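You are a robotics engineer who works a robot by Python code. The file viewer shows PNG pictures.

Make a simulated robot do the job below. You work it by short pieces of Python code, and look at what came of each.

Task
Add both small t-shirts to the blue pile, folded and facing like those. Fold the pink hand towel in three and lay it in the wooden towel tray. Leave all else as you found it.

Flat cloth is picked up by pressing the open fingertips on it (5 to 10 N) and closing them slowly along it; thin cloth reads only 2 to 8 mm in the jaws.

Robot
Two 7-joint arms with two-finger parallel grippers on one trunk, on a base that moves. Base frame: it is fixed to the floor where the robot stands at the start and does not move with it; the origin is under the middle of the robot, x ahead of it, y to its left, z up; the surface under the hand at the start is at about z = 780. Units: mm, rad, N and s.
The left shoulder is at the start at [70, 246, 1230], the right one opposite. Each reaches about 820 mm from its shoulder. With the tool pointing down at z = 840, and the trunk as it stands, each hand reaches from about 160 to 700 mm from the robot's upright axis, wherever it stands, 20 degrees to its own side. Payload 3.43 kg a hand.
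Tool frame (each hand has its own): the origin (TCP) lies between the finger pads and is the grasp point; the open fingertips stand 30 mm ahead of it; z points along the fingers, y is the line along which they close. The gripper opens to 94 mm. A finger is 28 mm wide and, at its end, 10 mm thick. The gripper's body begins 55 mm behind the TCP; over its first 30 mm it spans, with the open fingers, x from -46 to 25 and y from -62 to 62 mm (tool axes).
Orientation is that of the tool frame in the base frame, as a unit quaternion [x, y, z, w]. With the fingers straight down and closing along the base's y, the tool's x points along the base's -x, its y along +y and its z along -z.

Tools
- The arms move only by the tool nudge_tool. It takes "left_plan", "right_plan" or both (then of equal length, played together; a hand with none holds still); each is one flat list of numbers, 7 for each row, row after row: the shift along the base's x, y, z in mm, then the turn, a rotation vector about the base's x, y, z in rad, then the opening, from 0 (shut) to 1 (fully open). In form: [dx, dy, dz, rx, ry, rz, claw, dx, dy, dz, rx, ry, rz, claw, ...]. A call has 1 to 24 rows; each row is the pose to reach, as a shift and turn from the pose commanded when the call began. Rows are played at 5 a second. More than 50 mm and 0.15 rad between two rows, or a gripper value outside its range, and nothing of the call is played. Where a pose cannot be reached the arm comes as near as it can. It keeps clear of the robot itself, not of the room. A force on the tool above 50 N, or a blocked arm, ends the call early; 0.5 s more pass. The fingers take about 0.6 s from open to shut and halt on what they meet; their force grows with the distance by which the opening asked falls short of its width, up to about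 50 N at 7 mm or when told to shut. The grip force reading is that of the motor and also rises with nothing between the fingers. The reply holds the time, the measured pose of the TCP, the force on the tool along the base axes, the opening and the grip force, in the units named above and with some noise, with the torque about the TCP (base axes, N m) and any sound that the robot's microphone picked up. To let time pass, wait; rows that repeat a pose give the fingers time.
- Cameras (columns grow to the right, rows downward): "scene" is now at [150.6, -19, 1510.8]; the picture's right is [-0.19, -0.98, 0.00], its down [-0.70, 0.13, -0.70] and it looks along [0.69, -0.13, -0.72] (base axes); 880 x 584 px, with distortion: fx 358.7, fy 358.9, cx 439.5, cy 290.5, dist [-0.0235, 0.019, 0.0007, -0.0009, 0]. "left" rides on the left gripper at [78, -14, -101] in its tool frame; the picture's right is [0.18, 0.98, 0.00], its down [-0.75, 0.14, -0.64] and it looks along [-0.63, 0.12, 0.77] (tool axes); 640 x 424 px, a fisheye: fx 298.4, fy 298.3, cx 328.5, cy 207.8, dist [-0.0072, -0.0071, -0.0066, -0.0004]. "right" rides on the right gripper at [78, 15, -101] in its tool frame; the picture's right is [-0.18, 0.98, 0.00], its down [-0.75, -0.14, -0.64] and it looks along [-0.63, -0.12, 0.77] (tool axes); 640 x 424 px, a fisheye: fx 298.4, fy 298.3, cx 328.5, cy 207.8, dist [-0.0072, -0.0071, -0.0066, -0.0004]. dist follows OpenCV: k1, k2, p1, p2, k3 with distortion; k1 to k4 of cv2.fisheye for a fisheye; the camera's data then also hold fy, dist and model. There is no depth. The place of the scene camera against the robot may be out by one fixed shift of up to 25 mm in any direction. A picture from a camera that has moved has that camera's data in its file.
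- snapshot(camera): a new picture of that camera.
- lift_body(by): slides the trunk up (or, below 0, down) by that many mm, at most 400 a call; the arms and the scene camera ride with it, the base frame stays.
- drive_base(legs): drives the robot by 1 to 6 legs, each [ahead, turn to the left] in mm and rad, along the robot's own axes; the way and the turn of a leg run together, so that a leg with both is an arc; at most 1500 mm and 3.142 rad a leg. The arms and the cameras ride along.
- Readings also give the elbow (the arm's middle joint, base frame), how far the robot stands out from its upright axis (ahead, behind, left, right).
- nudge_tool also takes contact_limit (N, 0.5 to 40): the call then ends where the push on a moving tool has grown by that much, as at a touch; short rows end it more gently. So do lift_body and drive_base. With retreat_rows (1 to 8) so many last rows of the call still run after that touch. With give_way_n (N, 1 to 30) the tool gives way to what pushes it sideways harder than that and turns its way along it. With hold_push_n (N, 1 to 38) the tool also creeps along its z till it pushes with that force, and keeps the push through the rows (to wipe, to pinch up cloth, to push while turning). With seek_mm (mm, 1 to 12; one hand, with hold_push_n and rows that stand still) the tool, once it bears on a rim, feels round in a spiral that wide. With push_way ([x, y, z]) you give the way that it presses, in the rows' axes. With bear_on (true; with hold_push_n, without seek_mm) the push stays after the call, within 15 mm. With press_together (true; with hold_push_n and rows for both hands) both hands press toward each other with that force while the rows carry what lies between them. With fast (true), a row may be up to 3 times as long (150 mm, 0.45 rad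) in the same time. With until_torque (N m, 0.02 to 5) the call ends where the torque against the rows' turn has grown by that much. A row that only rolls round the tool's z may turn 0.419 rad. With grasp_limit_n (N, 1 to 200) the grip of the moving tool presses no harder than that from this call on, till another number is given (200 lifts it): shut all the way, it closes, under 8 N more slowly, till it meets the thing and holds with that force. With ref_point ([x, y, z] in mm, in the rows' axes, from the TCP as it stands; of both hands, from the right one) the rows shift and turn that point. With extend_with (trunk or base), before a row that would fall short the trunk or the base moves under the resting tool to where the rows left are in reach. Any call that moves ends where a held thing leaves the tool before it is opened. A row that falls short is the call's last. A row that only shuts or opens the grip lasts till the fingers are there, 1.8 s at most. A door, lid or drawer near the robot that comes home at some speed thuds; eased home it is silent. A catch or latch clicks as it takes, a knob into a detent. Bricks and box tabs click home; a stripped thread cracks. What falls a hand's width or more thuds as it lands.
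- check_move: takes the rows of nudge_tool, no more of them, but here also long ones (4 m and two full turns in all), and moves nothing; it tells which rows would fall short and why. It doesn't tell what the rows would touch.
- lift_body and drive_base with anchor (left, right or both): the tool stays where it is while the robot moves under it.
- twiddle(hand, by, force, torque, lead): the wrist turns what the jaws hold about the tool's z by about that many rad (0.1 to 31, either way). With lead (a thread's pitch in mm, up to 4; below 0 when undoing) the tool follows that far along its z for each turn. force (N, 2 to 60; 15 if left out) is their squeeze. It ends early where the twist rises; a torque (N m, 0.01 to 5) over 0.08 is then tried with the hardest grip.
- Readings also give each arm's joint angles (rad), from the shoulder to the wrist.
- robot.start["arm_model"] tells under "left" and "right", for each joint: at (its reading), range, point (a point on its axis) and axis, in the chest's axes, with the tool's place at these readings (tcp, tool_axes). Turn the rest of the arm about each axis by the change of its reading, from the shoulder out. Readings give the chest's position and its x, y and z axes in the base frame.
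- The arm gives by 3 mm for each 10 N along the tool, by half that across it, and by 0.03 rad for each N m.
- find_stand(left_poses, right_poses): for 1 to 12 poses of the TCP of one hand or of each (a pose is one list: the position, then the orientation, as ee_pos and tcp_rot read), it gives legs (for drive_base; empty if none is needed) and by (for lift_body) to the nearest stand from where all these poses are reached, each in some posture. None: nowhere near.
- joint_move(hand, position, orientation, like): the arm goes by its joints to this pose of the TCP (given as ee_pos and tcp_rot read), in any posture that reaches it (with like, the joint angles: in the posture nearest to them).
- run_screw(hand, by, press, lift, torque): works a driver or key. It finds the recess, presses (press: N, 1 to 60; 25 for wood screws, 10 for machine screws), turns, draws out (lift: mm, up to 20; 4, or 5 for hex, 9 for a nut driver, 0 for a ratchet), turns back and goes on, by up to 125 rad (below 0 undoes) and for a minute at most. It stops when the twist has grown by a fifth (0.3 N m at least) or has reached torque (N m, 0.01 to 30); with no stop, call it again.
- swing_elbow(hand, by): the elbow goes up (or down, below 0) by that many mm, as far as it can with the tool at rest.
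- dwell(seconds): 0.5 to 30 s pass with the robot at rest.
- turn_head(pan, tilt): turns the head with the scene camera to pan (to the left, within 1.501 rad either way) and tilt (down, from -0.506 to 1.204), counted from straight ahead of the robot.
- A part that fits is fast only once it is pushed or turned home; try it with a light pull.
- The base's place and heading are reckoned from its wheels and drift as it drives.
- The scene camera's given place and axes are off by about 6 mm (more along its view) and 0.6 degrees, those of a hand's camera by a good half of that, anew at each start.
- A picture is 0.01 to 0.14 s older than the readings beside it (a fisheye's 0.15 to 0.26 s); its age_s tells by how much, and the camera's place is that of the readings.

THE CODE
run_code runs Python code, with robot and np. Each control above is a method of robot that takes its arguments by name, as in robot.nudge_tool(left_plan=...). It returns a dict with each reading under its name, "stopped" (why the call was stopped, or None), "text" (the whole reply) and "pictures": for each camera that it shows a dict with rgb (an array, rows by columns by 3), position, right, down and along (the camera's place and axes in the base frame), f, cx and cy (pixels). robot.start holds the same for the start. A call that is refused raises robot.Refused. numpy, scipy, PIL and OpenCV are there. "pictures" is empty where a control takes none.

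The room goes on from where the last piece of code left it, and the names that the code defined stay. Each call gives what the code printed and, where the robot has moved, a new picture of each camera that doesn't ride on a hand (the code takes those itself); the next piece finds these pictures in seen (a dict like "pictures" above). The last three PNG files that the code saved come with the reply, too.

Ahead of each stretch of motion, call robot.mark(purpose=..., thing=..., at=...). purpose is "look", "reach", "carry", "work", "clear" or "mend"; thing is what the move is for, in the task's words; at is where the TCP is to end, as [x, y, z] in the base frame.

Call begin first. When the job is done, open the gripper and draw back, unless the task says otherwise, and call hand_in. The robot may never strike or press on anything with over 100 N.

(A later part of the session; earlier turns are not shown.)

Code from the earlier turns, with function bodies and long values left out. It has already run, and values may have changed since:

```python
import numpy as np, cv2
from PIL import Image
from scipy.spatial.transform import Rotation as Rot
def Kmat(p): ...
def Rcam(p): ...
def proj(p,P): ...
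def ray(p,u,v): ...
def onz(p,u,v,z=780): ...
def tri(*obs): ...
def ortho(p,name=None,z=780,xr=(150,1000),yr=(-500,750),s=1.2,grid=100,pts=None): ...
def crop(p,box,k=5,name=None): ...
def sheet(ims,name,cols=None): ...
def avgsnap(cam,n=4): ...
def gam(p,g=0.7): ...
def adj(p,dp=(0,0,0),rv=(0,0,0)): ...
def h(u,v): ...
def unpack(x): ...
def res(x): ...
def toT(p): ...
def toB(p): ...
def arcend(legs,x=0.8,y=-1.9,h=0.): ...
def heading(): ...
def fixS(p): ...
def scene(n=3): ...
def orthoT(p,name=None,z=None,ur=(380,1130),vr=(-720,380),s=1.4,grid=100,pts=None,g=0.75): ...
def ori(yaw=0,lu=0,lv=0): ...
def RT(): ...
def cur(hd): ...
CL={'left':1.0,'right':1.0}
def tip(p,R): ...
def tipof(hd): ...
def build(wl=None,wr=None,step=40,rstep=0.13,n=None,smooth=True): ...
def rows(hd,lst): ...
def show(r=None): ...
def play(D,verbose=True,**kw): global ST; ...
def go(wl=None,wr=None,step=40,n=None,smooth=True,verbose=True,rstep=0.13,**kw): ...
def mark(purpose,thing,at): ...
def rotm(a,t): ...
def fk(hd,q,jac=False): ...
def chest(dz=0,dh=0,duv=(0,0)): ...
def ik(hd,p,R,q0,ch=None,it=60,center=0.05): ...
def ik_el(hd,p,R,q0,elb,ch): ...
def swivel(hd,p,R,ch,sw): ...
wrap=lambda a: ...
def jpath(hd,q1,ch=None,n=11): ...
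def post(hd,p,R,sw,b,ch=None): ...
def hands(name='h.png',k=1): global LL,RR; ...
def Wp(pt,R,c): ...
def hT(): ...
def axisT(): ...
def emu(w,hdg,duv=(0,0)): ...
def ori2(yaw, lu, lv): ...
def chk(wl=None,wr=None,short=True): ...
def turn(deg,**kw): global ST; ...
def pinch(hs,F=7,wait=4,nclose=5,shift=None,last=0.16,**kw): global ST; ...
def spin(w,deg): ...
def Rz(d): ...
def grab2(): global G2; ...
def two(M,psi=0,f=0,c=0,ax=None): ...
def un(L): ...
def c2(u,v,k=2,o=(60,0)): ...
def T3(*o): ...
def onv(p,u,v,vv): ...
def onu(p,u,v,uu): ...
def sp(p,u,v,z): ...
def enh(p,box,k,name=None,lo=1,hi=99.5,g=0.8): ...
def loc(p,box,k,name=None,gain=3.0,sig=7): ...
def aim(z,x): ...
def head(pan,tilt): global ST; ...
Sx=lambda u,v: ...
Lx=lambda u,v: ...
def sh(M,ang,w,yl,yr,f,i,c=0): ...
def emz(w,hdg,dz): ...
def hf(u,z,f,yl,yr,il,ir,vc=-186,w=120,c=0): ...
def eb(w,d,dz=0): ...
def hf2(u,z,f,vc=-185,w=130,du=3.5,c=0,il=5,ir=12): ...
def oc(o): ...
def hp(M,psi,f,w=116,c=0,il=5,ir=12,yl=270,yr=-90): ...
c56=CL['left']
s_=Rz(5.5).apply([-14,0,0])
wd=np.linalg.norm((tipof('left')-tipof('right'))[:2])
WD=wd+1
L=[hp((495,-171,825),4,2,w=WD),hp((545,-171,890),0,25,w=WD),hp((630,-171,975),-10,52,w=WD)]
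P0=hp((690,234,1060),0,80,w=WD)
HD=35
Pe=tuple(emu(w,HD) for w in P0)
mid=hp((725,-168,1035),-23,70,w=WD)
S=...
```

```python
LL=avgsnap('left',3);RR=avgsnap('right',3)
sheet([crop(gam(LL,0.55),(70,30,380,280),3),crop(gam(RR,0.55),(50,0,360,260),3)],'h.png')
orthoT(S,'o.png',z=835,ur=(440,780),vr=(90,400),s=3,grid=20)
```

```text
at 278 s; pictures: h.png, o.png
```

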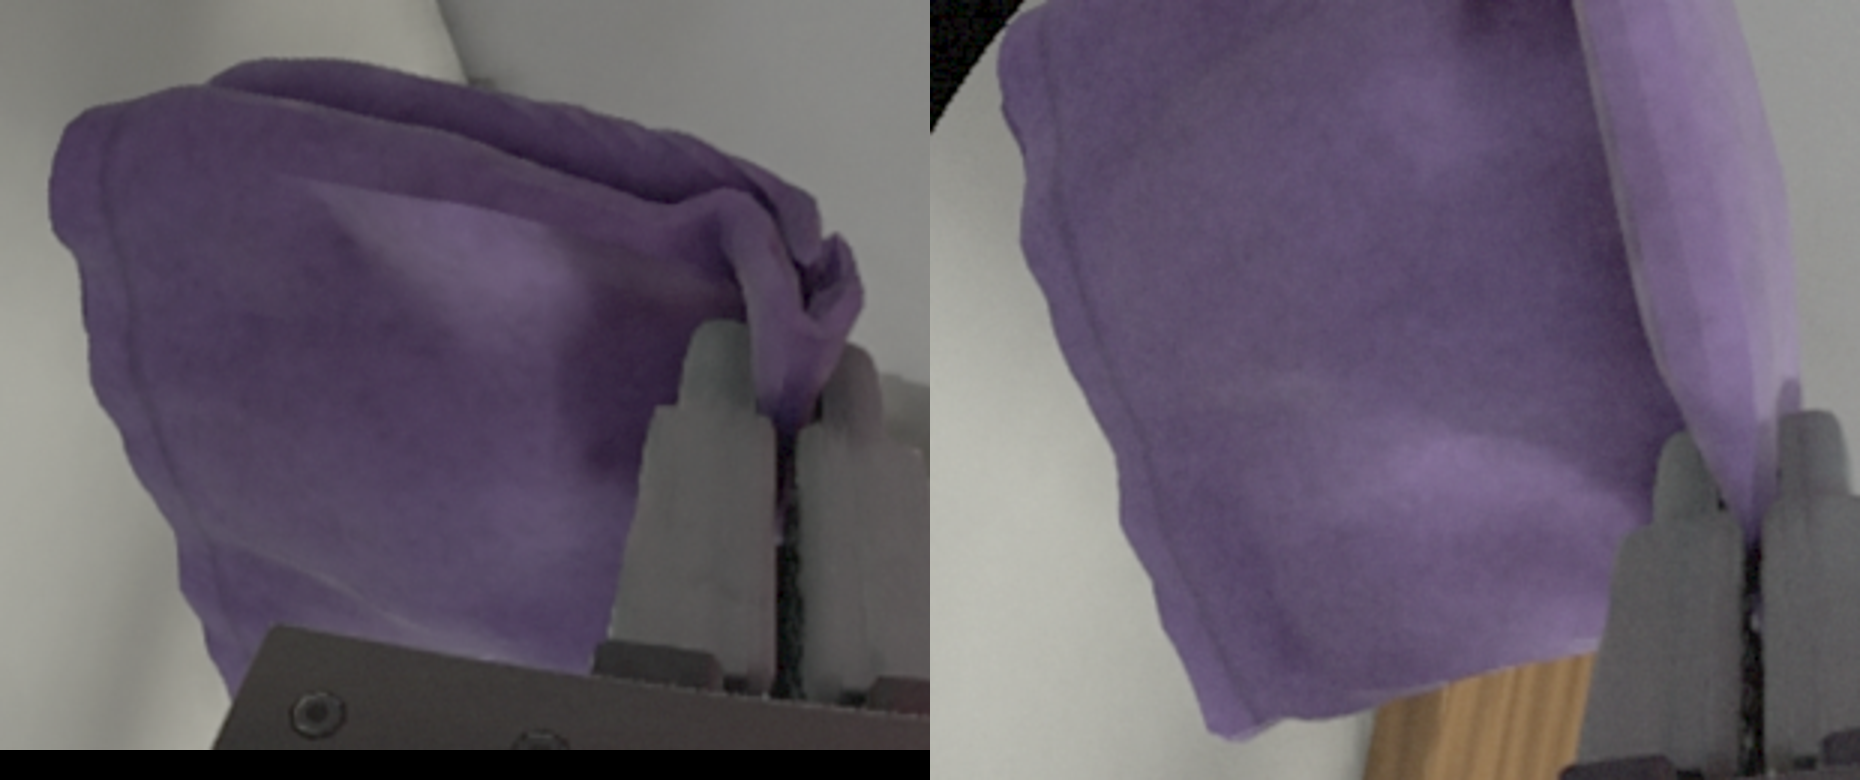

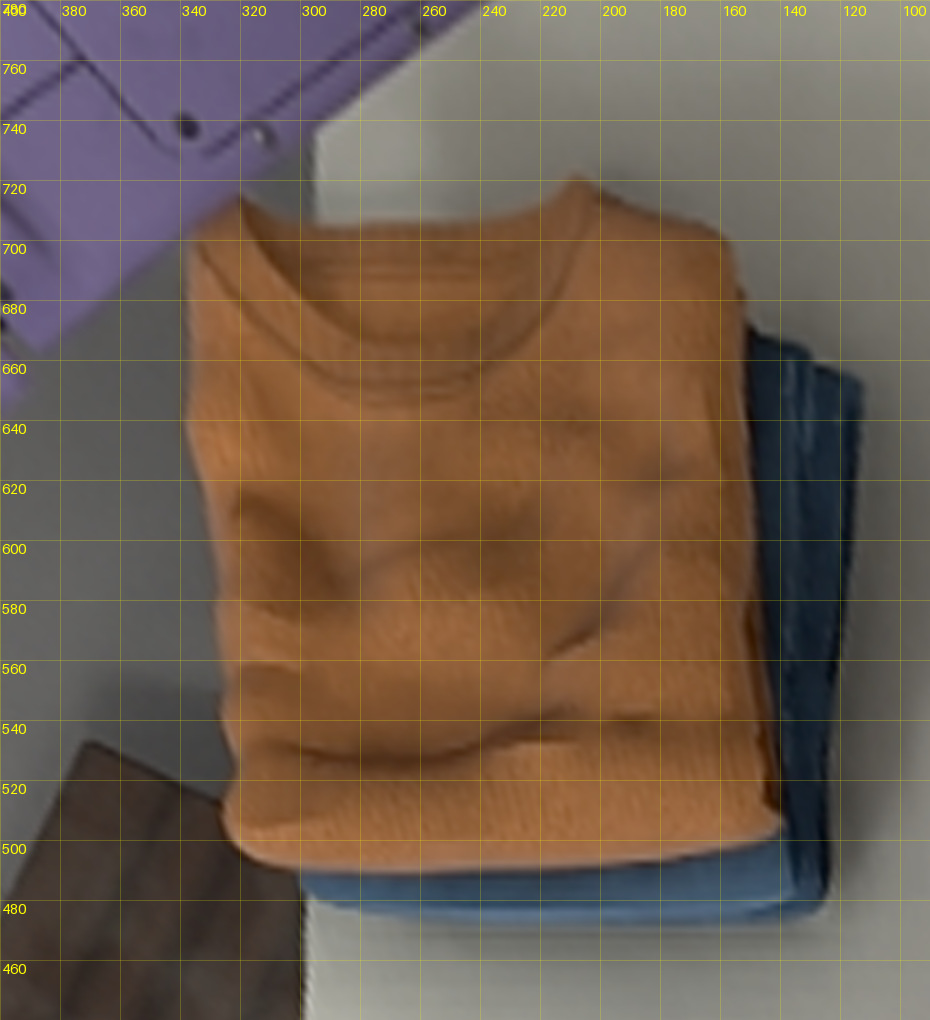

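```python
M=(tipof('left')+tipof('right'))/2;Q=Rz(35)
def rel(X): return Q.apply(np.asarray(X,float)-M).round()
X,e=T3((LL,90,76),(RR,75,12));print(rel(X),e)
def onpl(p,u,v,d):
    o=Q.apply(toT(np.asarray(p['position'],float))-M);r=Q.apply(toT(ray(p,u,v)));return (o+r*(d-o[0])/r[0]).round()
for d in (-10,0,10,20):
    print(d,'L hem corner',onpl(LL,90,76,d),'shoulder',onpl(LL,150,51,d+15),'R corner',onpl(RR,147,245,d),'mid',onpl(RR,90,100,d),'Rside',onpl(RR,260,215,d),'Lside',onpl(LL,240,65,d+10))
```

```text
[ -15.   92. -150.] [0.9, 0.8]
-10 L hem corner [ -10.   90. -157.] shoulder [   5.  101. -113.] R corner [ -10. -102. -159.] mid [ -10.   20. -158.] Rside [-10. -80. -42.] Lside [  0. 100. -52.]
0 L hem corner [   0.   85. -171.] shoulder [  15.   98. -123.] R corner [   0. -110. -174.] mid [   0.   23. -174.] Rside [  0. -86. -48.] Lside [ 10.  97. -57.]
10 L hem corner [  10.   80. -185.] shoulder [  25.   94. -132.] R corner [  10. -117. -190.] mid [  10.   25. -190.] Rside [ 10. -91. -55.] Lside [ 20.  93. -62.]
20 L hem corner [  20.   75. -199.] shoulder [  35.   91. -141.] R corner [  20. -125. -205.] mid [  20.   27. -205.] Rside [ 20. -97. -61.] Lside [ 30.  89. -67.]
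at 278 s; pictures: none, as the robot has not moved
```

```python
turn(35-hT())
WD=113.5
print(tipof('left').round(),tipof('right').round())
LAY=[hp((u,236,z),0,f,w=WD) for u,z,f in((697,1022,84),(680,1003,84),(640,982,80),(595,946,73),(560,906,65),(540,872,58))]
chk(*un(LAY))
S=scene(3);Image.fromarray(gam(S,0.7)['rgb']).save('s.png');hands('h.png',1)
```

```text
heading 35.5 [ 130. -152.    0.] None
[ 687.  295. 1056.] [ 689.  180. 1057.]
every row is in reach
at 281 s; pictures: scene, s.png, h.png
```

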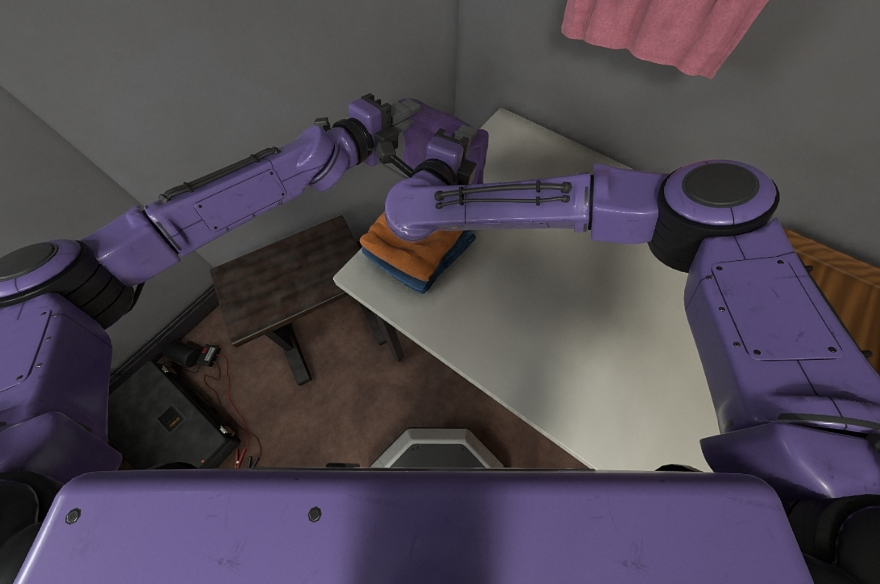

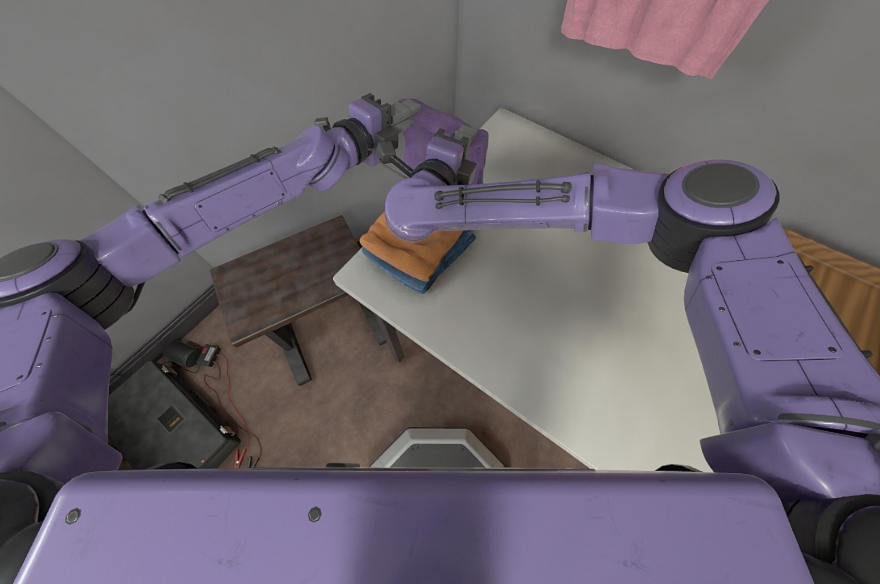

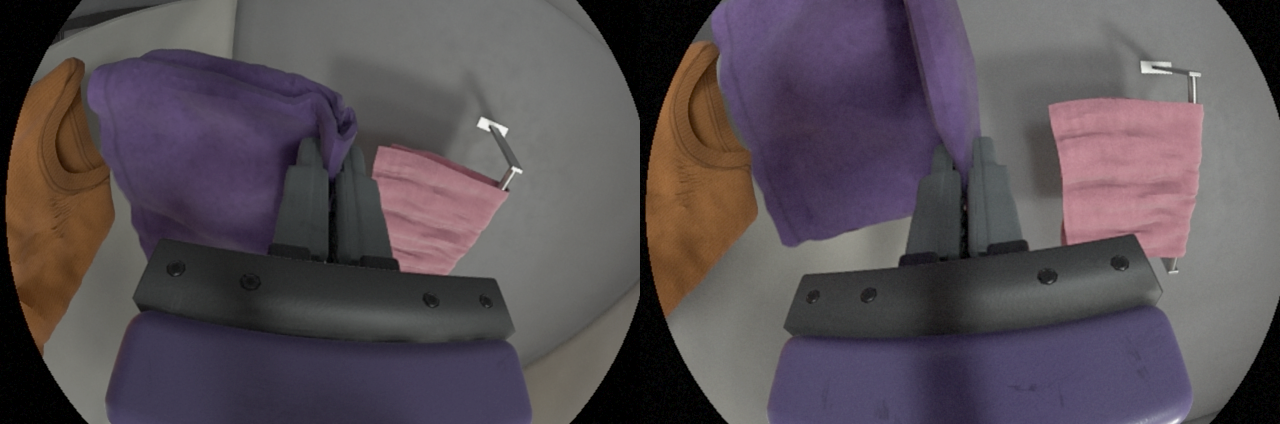

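```python
TL1=avgsnap('left',4);TR1=avgsnap('right',4);TS1=S
sheet([crop(gam(TL1,0.7),(0,30,180,280),4),crop(gam(TR1,0.7),(0,10,180,260),4)],'h.png')
print(T3((TL1,78,58),(TR1,68,41)))
```

```text
(array([702., 330., 846.]), [3.5, 3.0])
at 282 s; pictures: h.png
```

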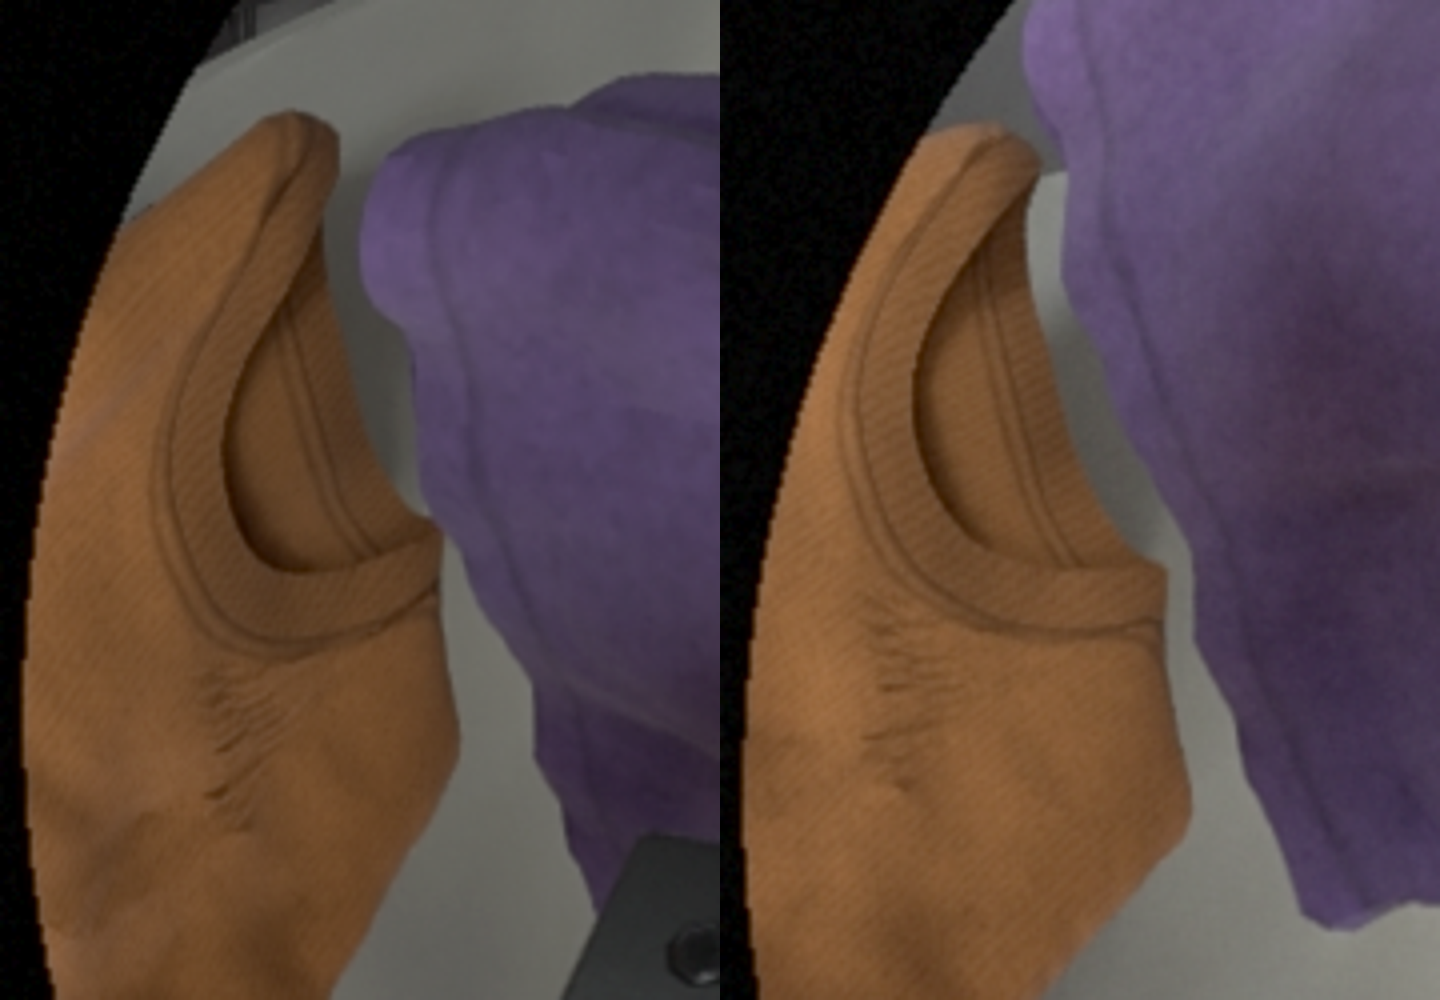

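```python
def pl(x,y): return (TL1,(x+.5)/4-.5,30+(y+.5)/4-.5)
def pr(x,y): return (TR1,(x-720+.5)/4-.5,10+(y+.5)/4-.5)
print('right collar tip',T3(pl(440,522),pr(1166,570)))
print('right shoulder',T3(pl(459,750),pr(1191,820)))
print('left collar tip',T3(pl(338,160),pr(1040,170)))
print('wrinkle',T3(pl(210,797),pr(870,738)),T3(pl(237,831),pr(905,785)))
print('collar seam end',T3(pl(435,597),pr(1160,622)))
```

```text
right collar tip (array([728., 209., 830.]), [0.1, 0.1])
right shoulder (array([701., 153., 839.]), [0.2, 0.3])
left collar tip (array([713., 316., 842.]), [0.1, 0.1])
wrinkle (array([629., 213., 842.]), [0.8, 0.8]) (array([631., 200., 843.]), [1.7, 1.9])
collar seam end (array([713., 199., 841.]), [1.0, 1.1])
at 282 s; pictures: none, as the robot has not moved
```

```python
LAY=[hp((u,v,z),0,f,w=WD) for u,v,z,f in((697,241,1022,84),(688,241,1000,84),(648,240,978,80),(598,239,943,73),(562,238,905,65),(541,237,873,58))]
go(*un(LAY[:4]),step=20)
S=scene(2);crop(gam(S,0.7),(320,100,540,320),4,'s.png');hands('h.png',1)
```

```text
left tcp [569.4 298.  951.6] tip [598.  295.4 943.1] z [ 0.95 -0.09 -0.28] F [-1.   0.1 -0.7] open 7.6 grip 48.1 elb [  66.  347. 1096.] q [0.86 0.84 1.84 1.65 0.08 0.12 2.56]
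right tcp [569.4 175.8 951.1] tip [597.5 182.1 942.5] z [ 0.94  0.21 -0.29] F [-1.4  5.5  2. ] open 7.6 grip 45.2 elb [ 541. -131. 1145.] q [ 1.31  0.01  1.18  1.47 -0.61  2.24 -0.22]
t 284.2 stopped None chest z 1229.8
["left joints allow a turn about the tool's z of: [6.283, -1.92]", "right joints allow a turn about the tool's z of: [3.665, -3.491]"]
at 285 s; pictures: scene, s.png, h.png
```

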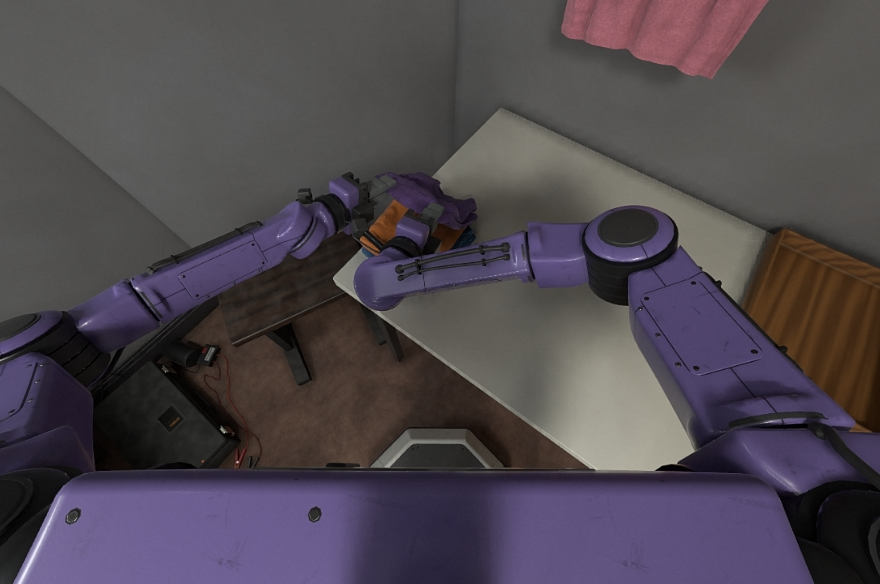

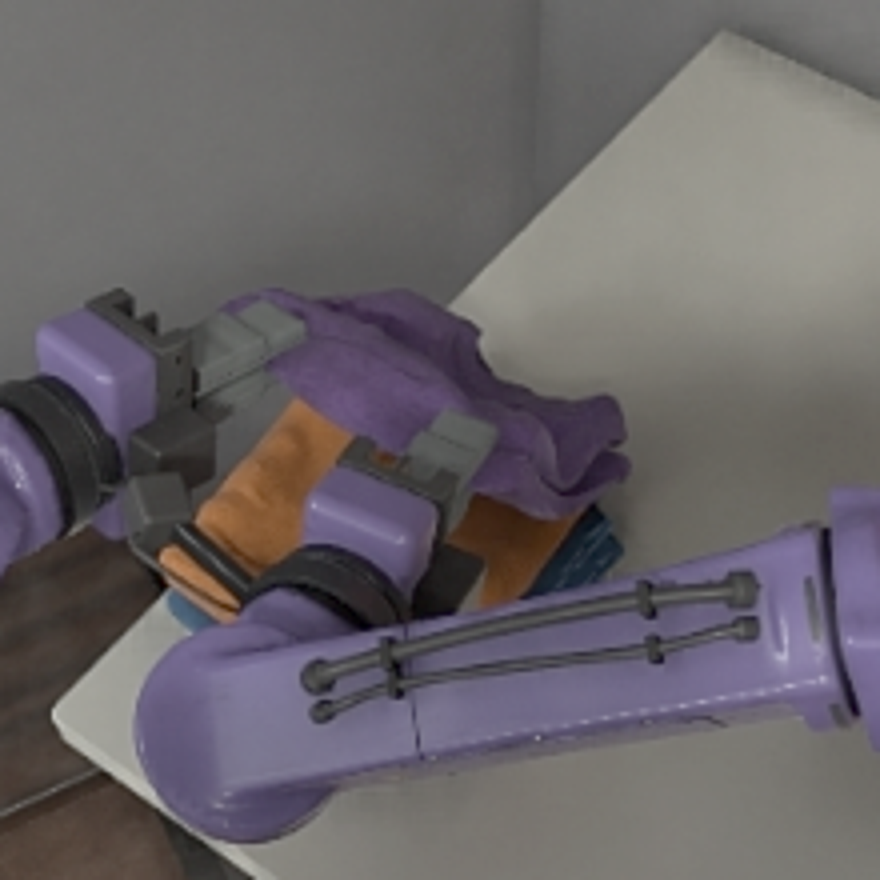

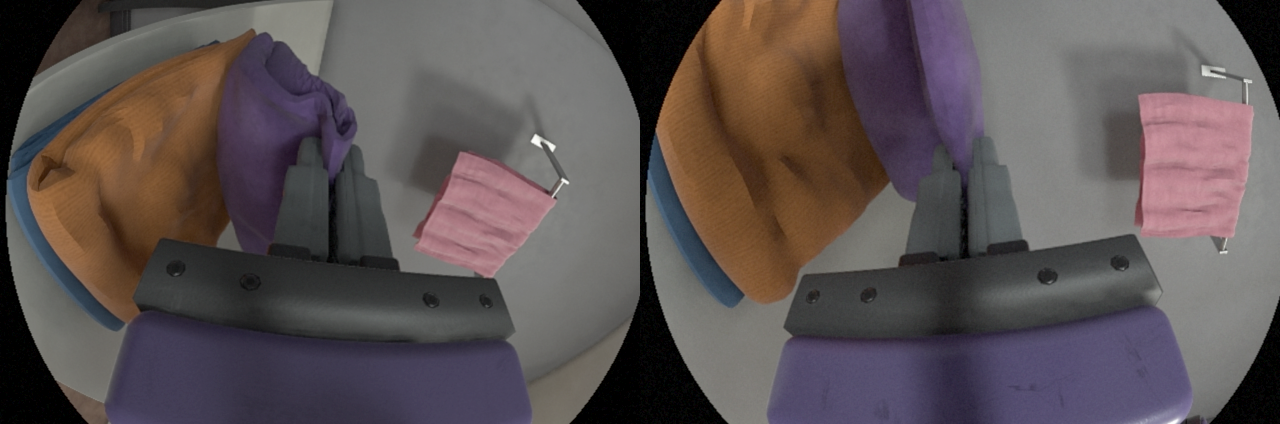

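```python
TL2,TR2=LL,RR
a=orthoT(S,None,z=850,ur=(440,780),vr=(90,400),s=2.4,grid=20)
go(*un(LAY[4:]),step=20)
S=scene(3);b=orthoT(S,None,z=855,ur=(440,780),vr=(90,400),s=2.4,grid=20);sheet([a,b],'o.png');hands('h.png',1)
```

```text
left tcp [515.8 296.6 888.9] tip [541.  294.  872.9] z [ 0.84 -0.08 -0.53] F [-0.5 -0.2 -0.3] open 7.6 grip 47.7 elb [  61.  366. 1141.] q [1.12 0.93 1.44 1.72 0.31 0.23 2.49]
right tcp [517.  173.9 889.5] tip [541.8 180.1 873.8] z [ 0.83  0.21 -0.52] F [-1.1  3.9  1.8] open 7.6 grip 44.7 elb [ 522. -137. 1099.] q [ 1.13 -0.    1.3   1.45 -0.51  2.13 -0.15]
t 288.4 stopped None chest z 1229.3
["left joints allow a turn about the tool's z of: [6.283, -1.745]", "right joints allow a turn about the tool's z of: [3.665, -3.491]"]
at 289 s; pictures: scene, o.png, h.png
```

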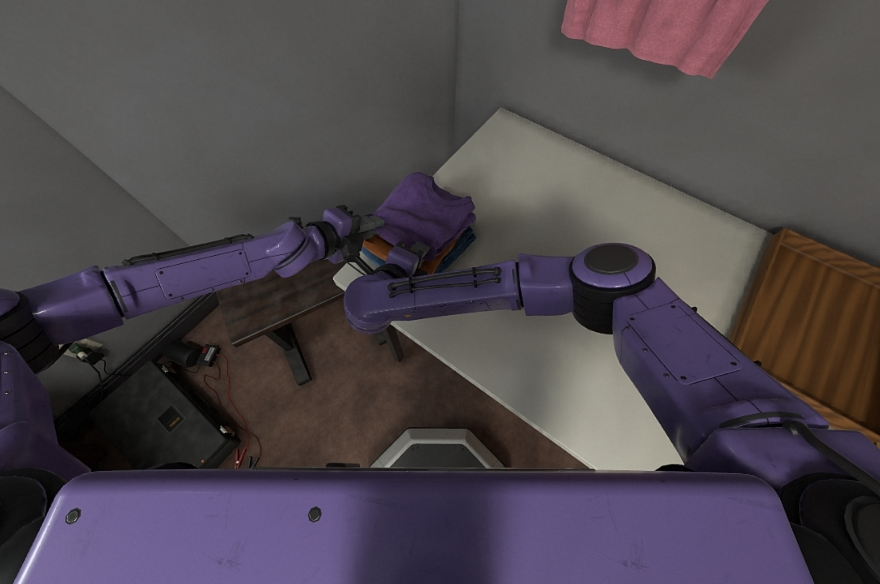

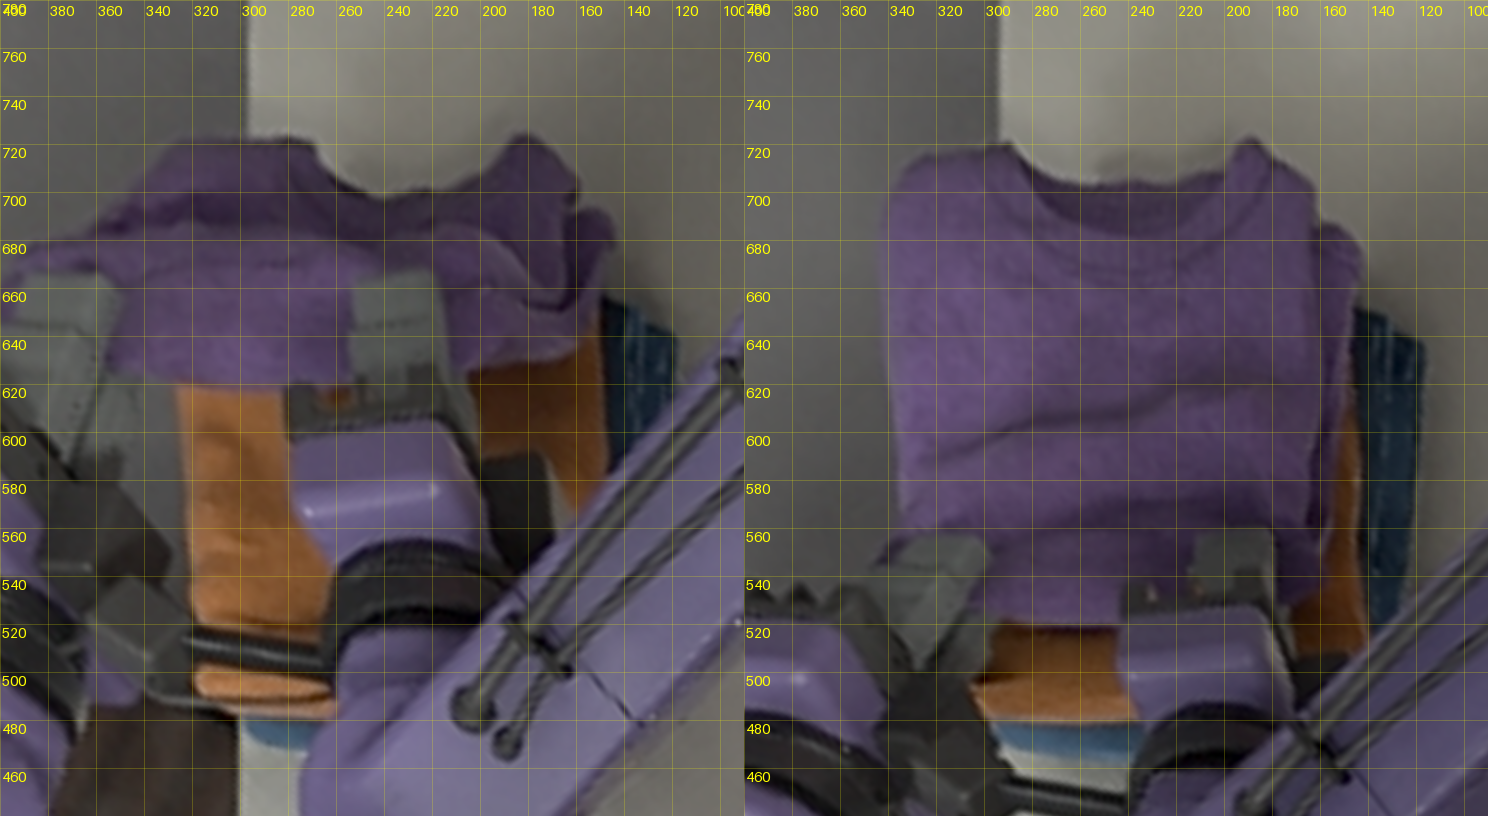

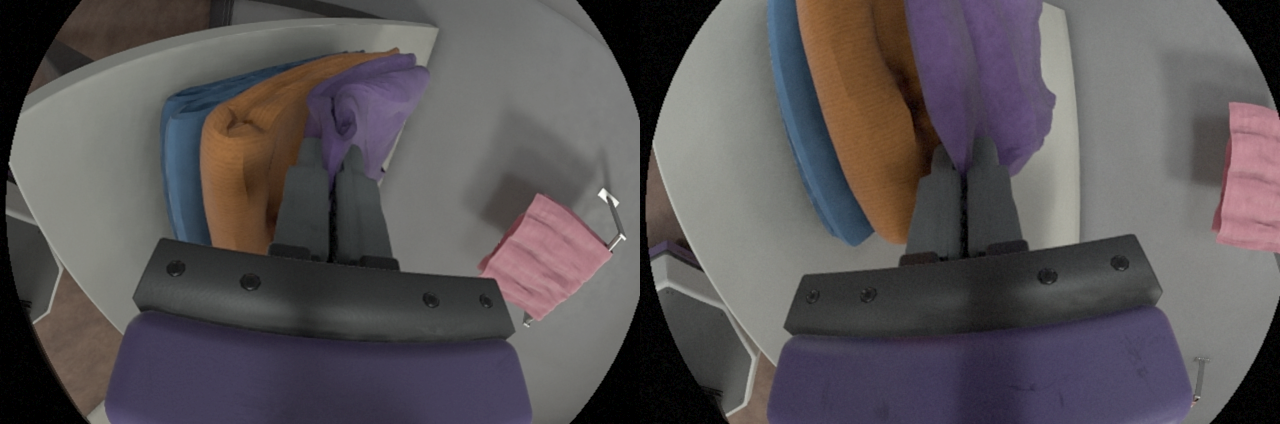

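```python
RL=[hp((537,237,872),0,58,w=WD),hp((536,237,873),0,57,w=WD,c=.28),hp((510,237,872),0,48,w=WD,c=.28),hp((474,237,869),0,34,w=WD,c=.28),hp((440,232,905),0,32,w=WD+30,c=.35)]
if chk(*un(RL)):
    mark('clear','purple t-shirt',(425,232,930))
    go(*un(RL),n=[1,2,3,4,3])
    S=scene(3);b=orthoT(S,'o.png',z=860,ur=(440,780),vr=(90,400),s=3,grid=20);hands('h.png',1)
```

```text
every row is in reach
left tcp [424.4 306.4 930.4] tip [440.4 303.6 905.1] z [ 0.53 -0.09 -0.84] F [-1.3  0.5 -0.8] open 33.2 grip 0.0 elb [  50.  377. 1278.] q [1.98 0.98 0.67 1.99 1.26 0.48 1.87]
right tcp [424.6 153.5 929.1] tip [440.3 159.7 904.3] z [ 0.53  0.21 -0.83] F [-0.3  1.8  0.9] open 33.6 grip 0.2 elb [ 532. -151. 1097.] q [ 1.1   0.06  1.52  1.74 -0.26  2.23 -0.18]
t 294.8 stopped None chest z 1229.8
["left joints allow a turn about the tool's z of: [6.283, -1.222]", "right joints allow a turn about the tool's z of: [3.142, -3.665]"]
at 295 s; pictures: scene, o.png, h.png
```

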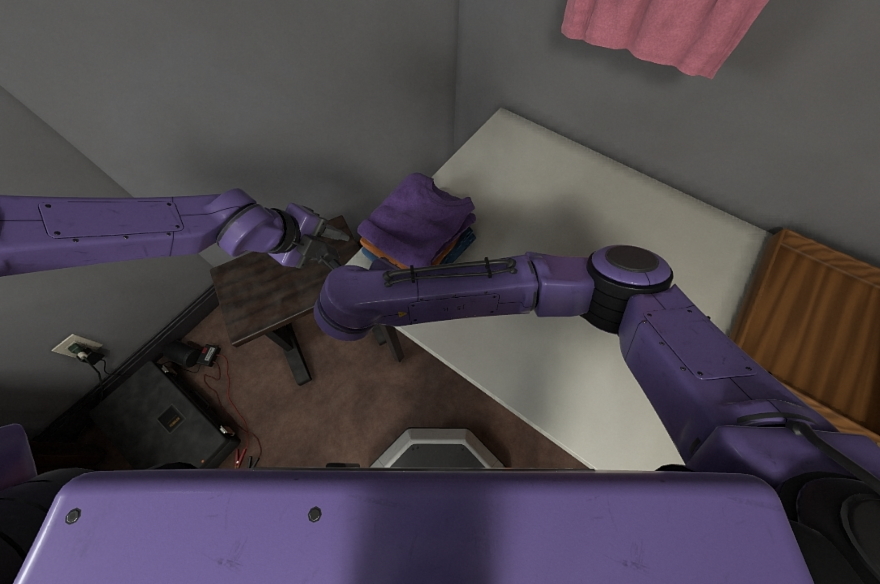

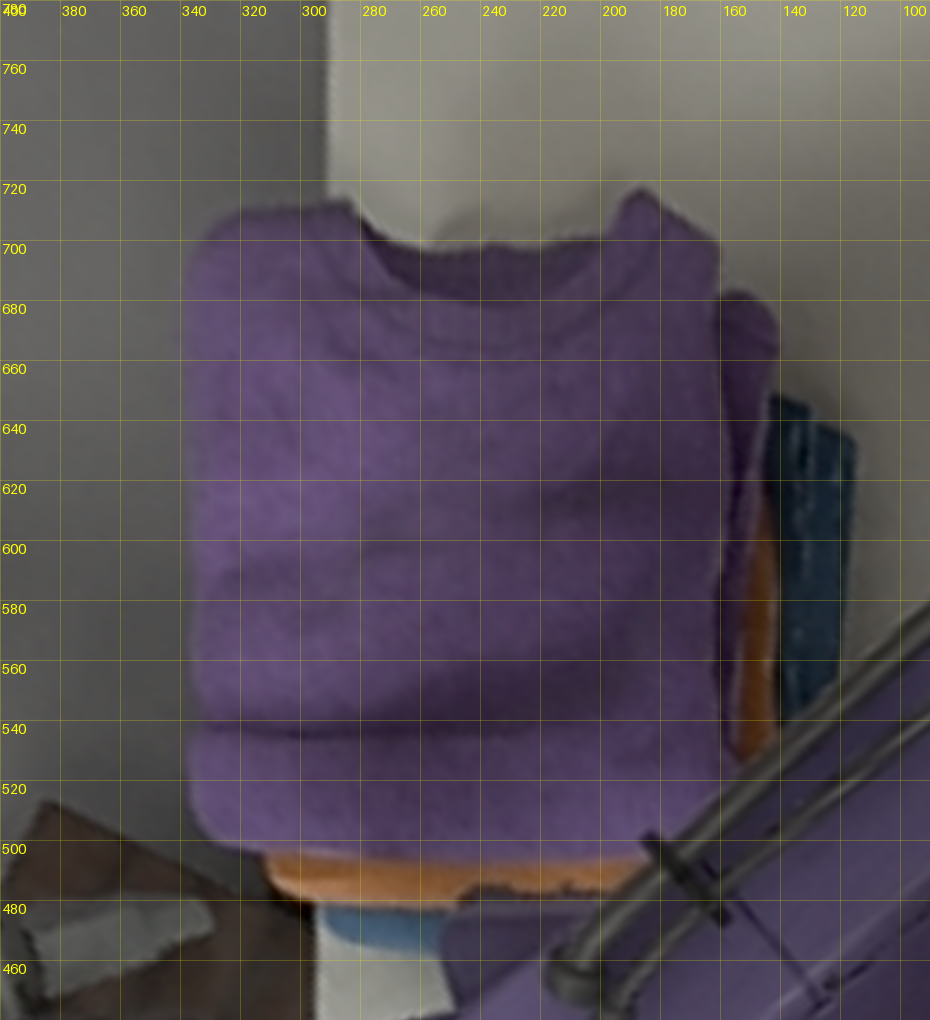

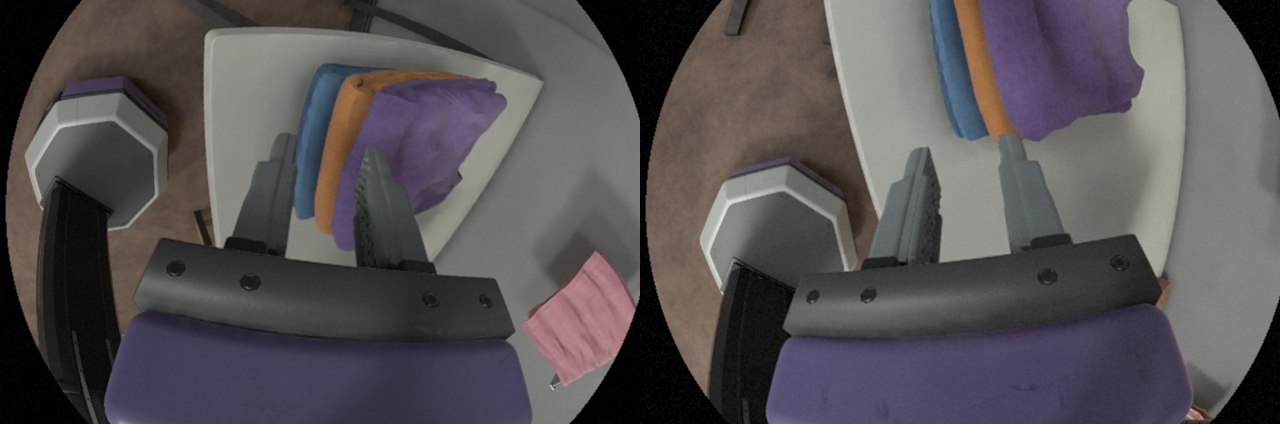

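```python
sheet([crop(gam(TL1,0.8),(360,105,540,285),5),crop(gam(TR1,0.8),(395,50,575,290),5)],'h.png')
sheet([crop(gam(TL2,0.8),(400,120,580,290),5),crop(gam(TR2,0.8),(470,55,630,265),5)],'h2.png')
crop(gam(S,0.8),(545,0,785,100),5,'s.png')
```

```text
at 295 s; pictures: h.png, h2.png, s.png
```

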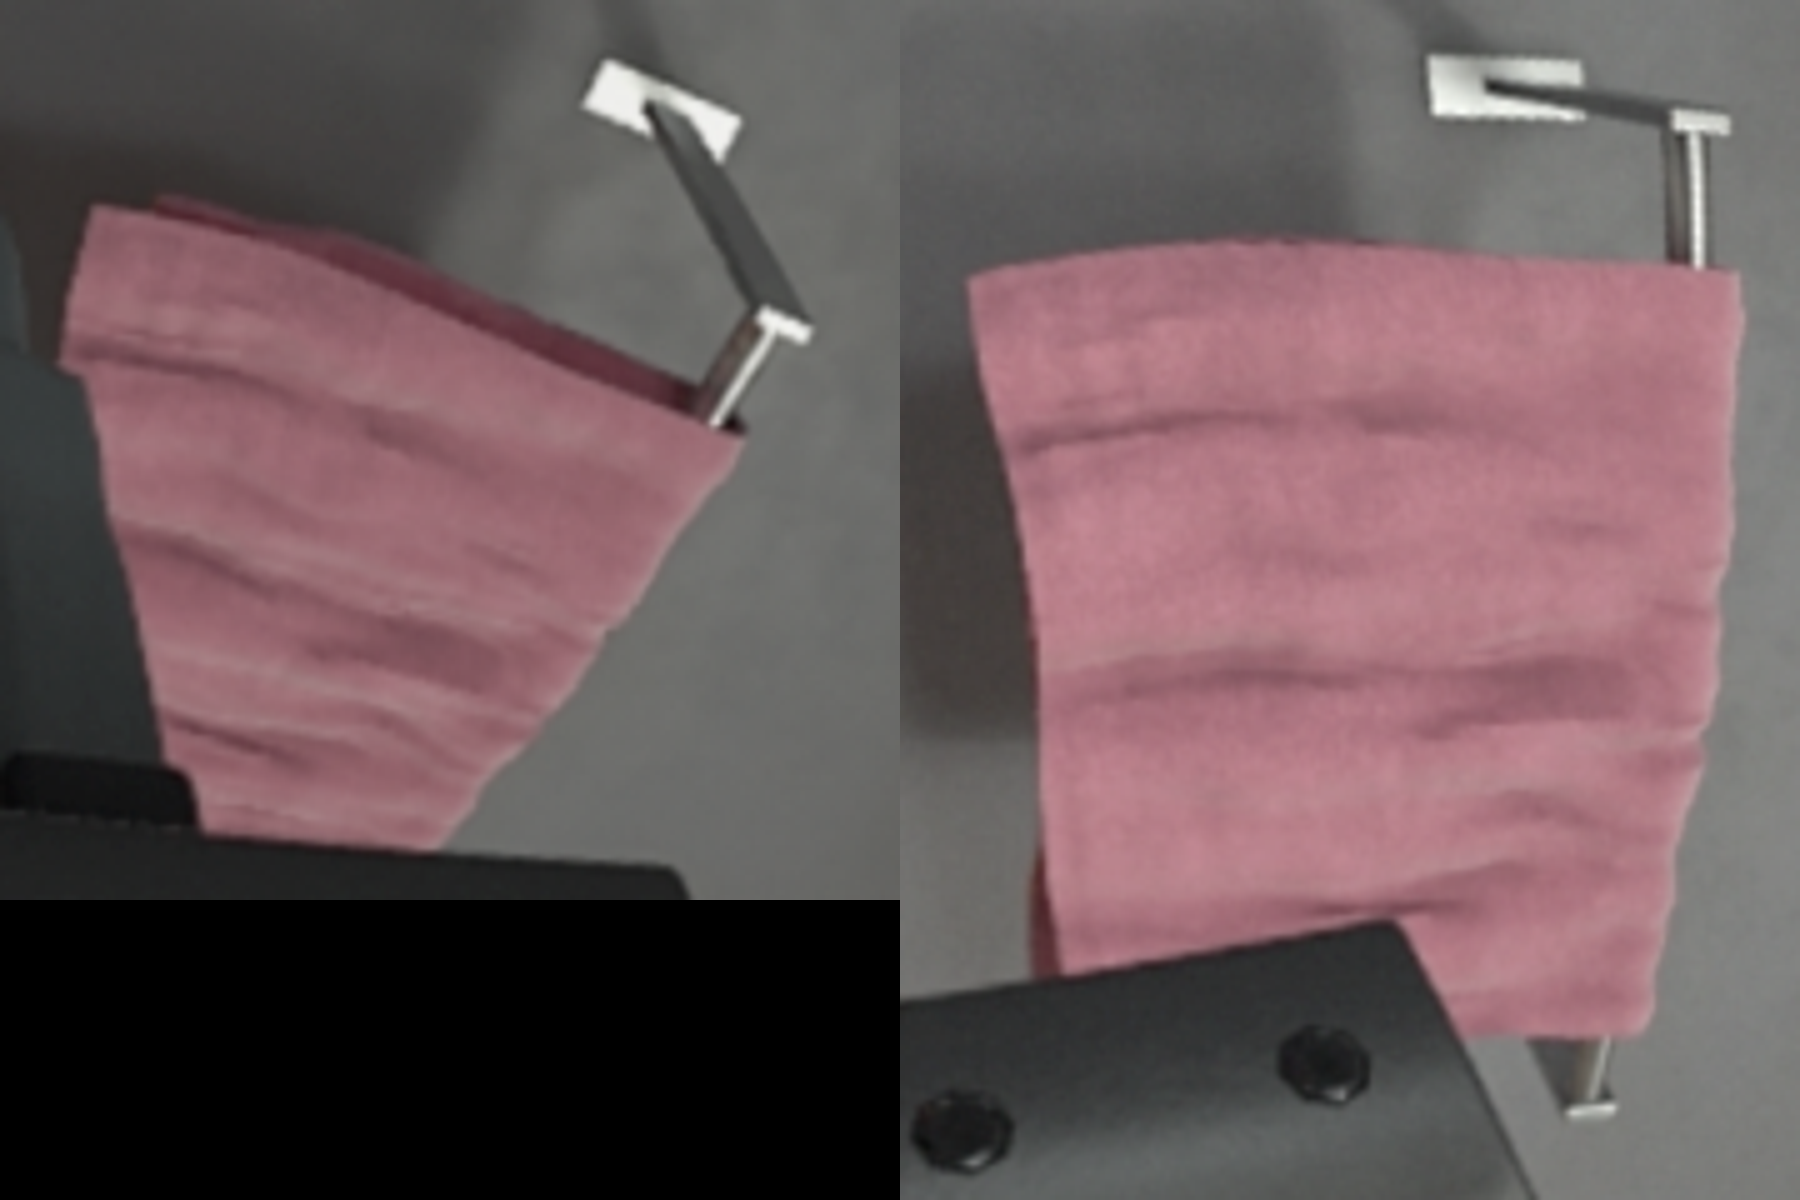

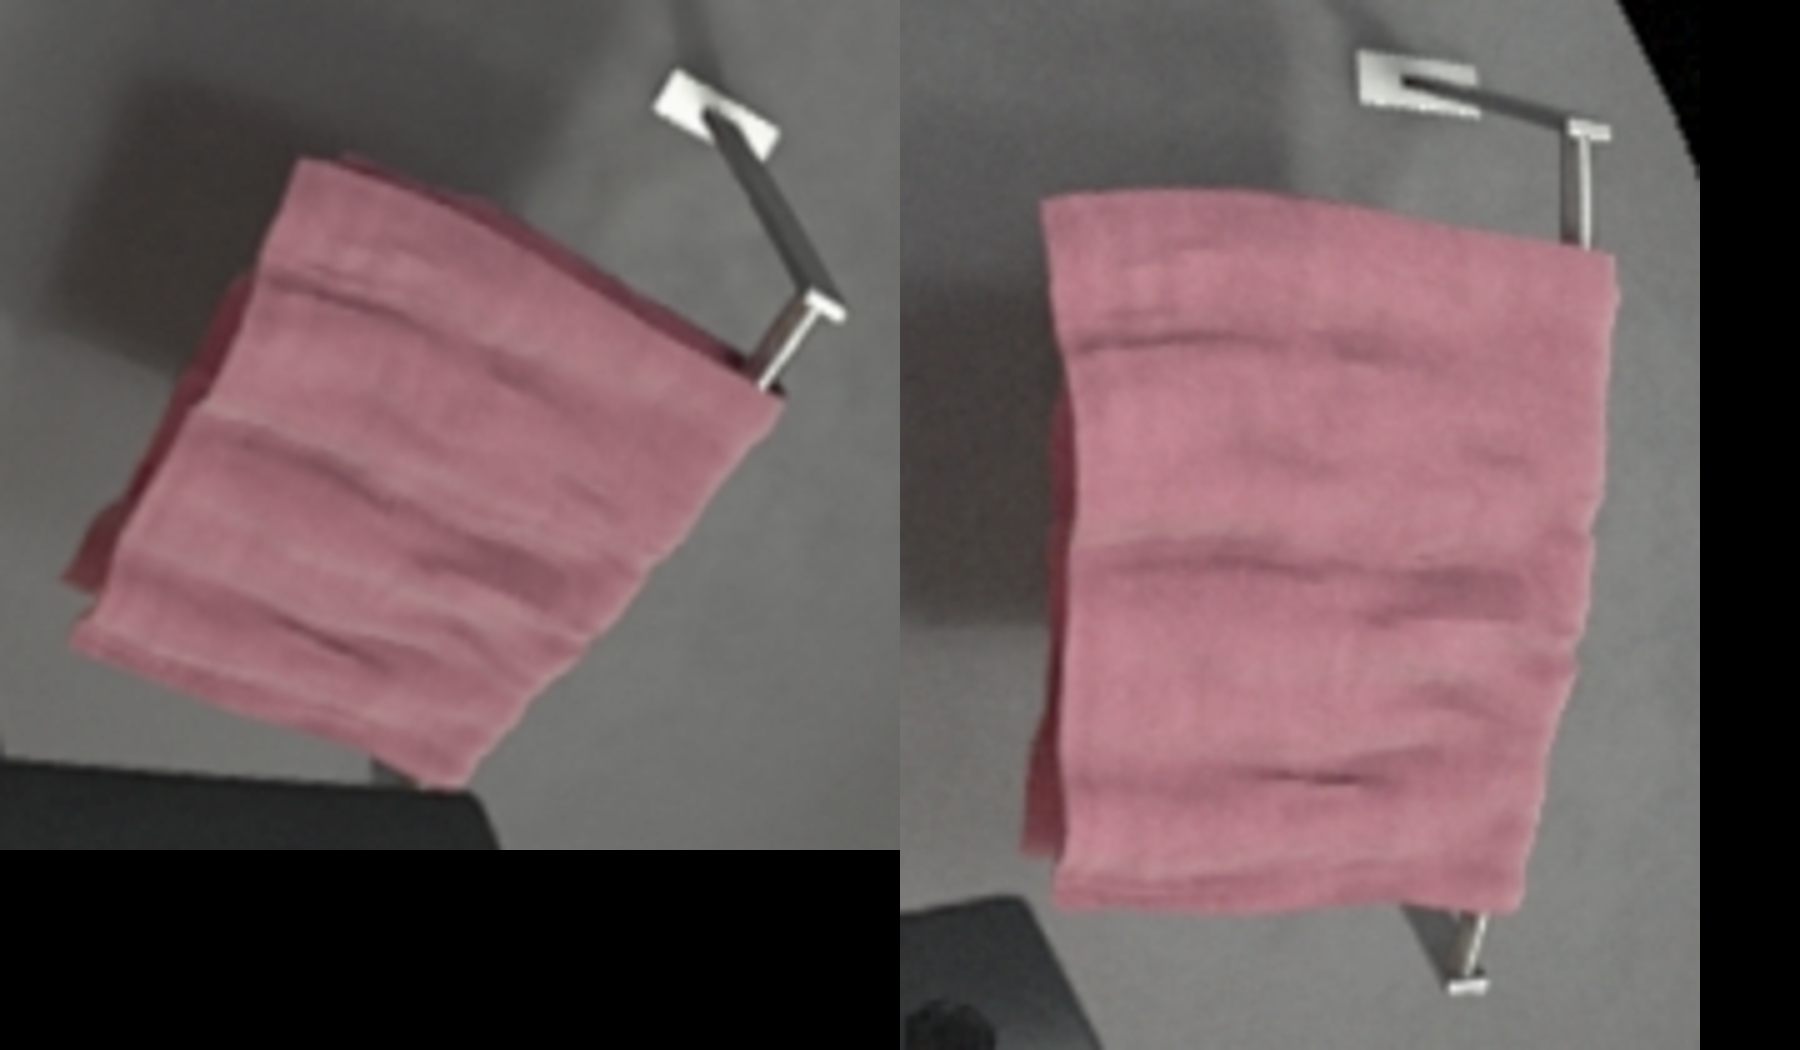

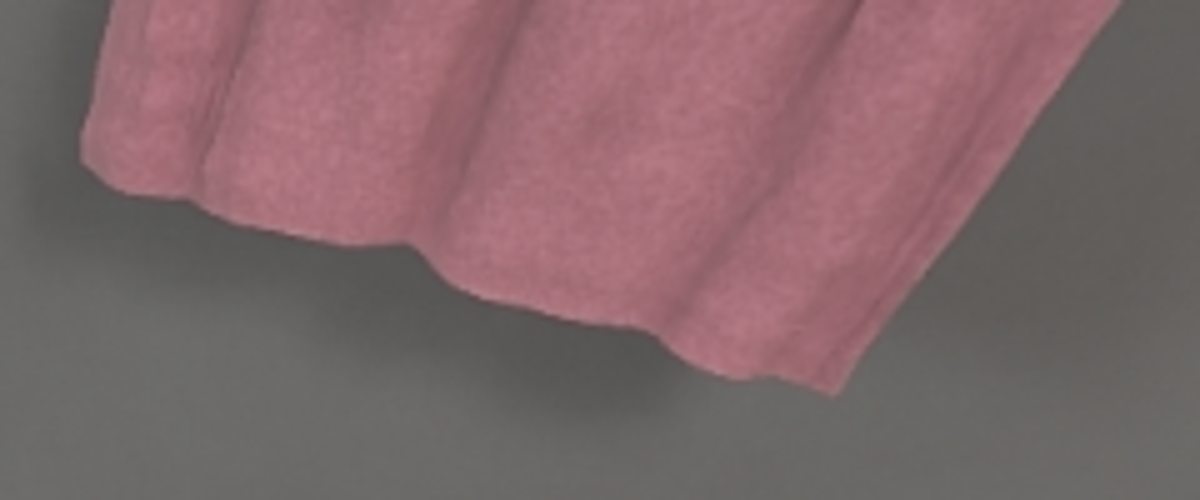

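```python
def cc(p,o,x0=0,k=5): return lambda x,y:(p,o[0]+(x-x0+.5)/k-.5,o[1]+(y+.5)/k-.5)
l1=cc(TL1,(360,105));r1=cc(TR1,(395,50),900);l2=cc(TL2,(400,120));r2=cc(TR2,(470,55),900);s1=cc(S,(545,0))
print('FL',T3(l1(93,205),r1(968,278),l2(300,158),r2(1041,203)),T3(l1(93,205),r1(968,278),l2(300,158),r2(1041,203),s1(82,158)))
print('BL',T3(l1(160,196),l2(345,152)), onv(*l1(160,196),165),onv(*l2(345,152),165))
print('FR',T3(l2(67,645),r2(1055,908)),T3(l2(67,645),r2(1055,908),s1(835,397)))
print('BR',T3(l2(60,578),r2(1020,852)))
print('TopL',T3(l1(747,432),r1(1740,272),l2(785,400),r2(1614,257)))
print('TopR',T3(r1(1645,1035),r2(1518,910),l2(462,787)))
print('brL',T3(l1(785,326),r1(1700,122),l2(825,305),r2(1590,130)))
print('brR',T3(r1(1592,1109),r2(1467,987)))
print('wall plate',T3(l1(612,60),r1(1428,56),l2(680,68),r2(1358,50)))
```

```text
FL (array([ 964.,  156., 1105.]), [0.9, 0.5, 1.2, 1.6]) (array([ 957.,  159., 1104.]), [1.0, 1.1, 0.6, 2.6, 2.5])
BL (array([ 983.,  156., 1128.]), [0.1, 0.1]) [ 966.  165. 1125.] [ 962.  165. 1121.]
FR (array([ 942., -102., 1116.]), [0.4, 0.5]) (array([ 950., -108., 1119.]), [0.7, 0.9, 1.7])
BR (array([ 984., -103., 1108.]), [0.6, 0.7])
TopL (array([ 964.,  152., 1347.]), [1.5, 0.7, 1.6, 1.8])
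TopR (array([ 948., -110., 1340.]), [0.4, 1.3, 1.4])
brL (array([ 962.,  197., 1333.]), [2.0, 1.2, 1.4, 1.9])
brR (array([ 983., -177., 1344.]), [0.1, 0.0])
wall plate (array([1121.,  208., 1300.]), [2.2, 1.7, 1.7, 2.1])
at 295 s; pictures: none, as the robot has not moved
```

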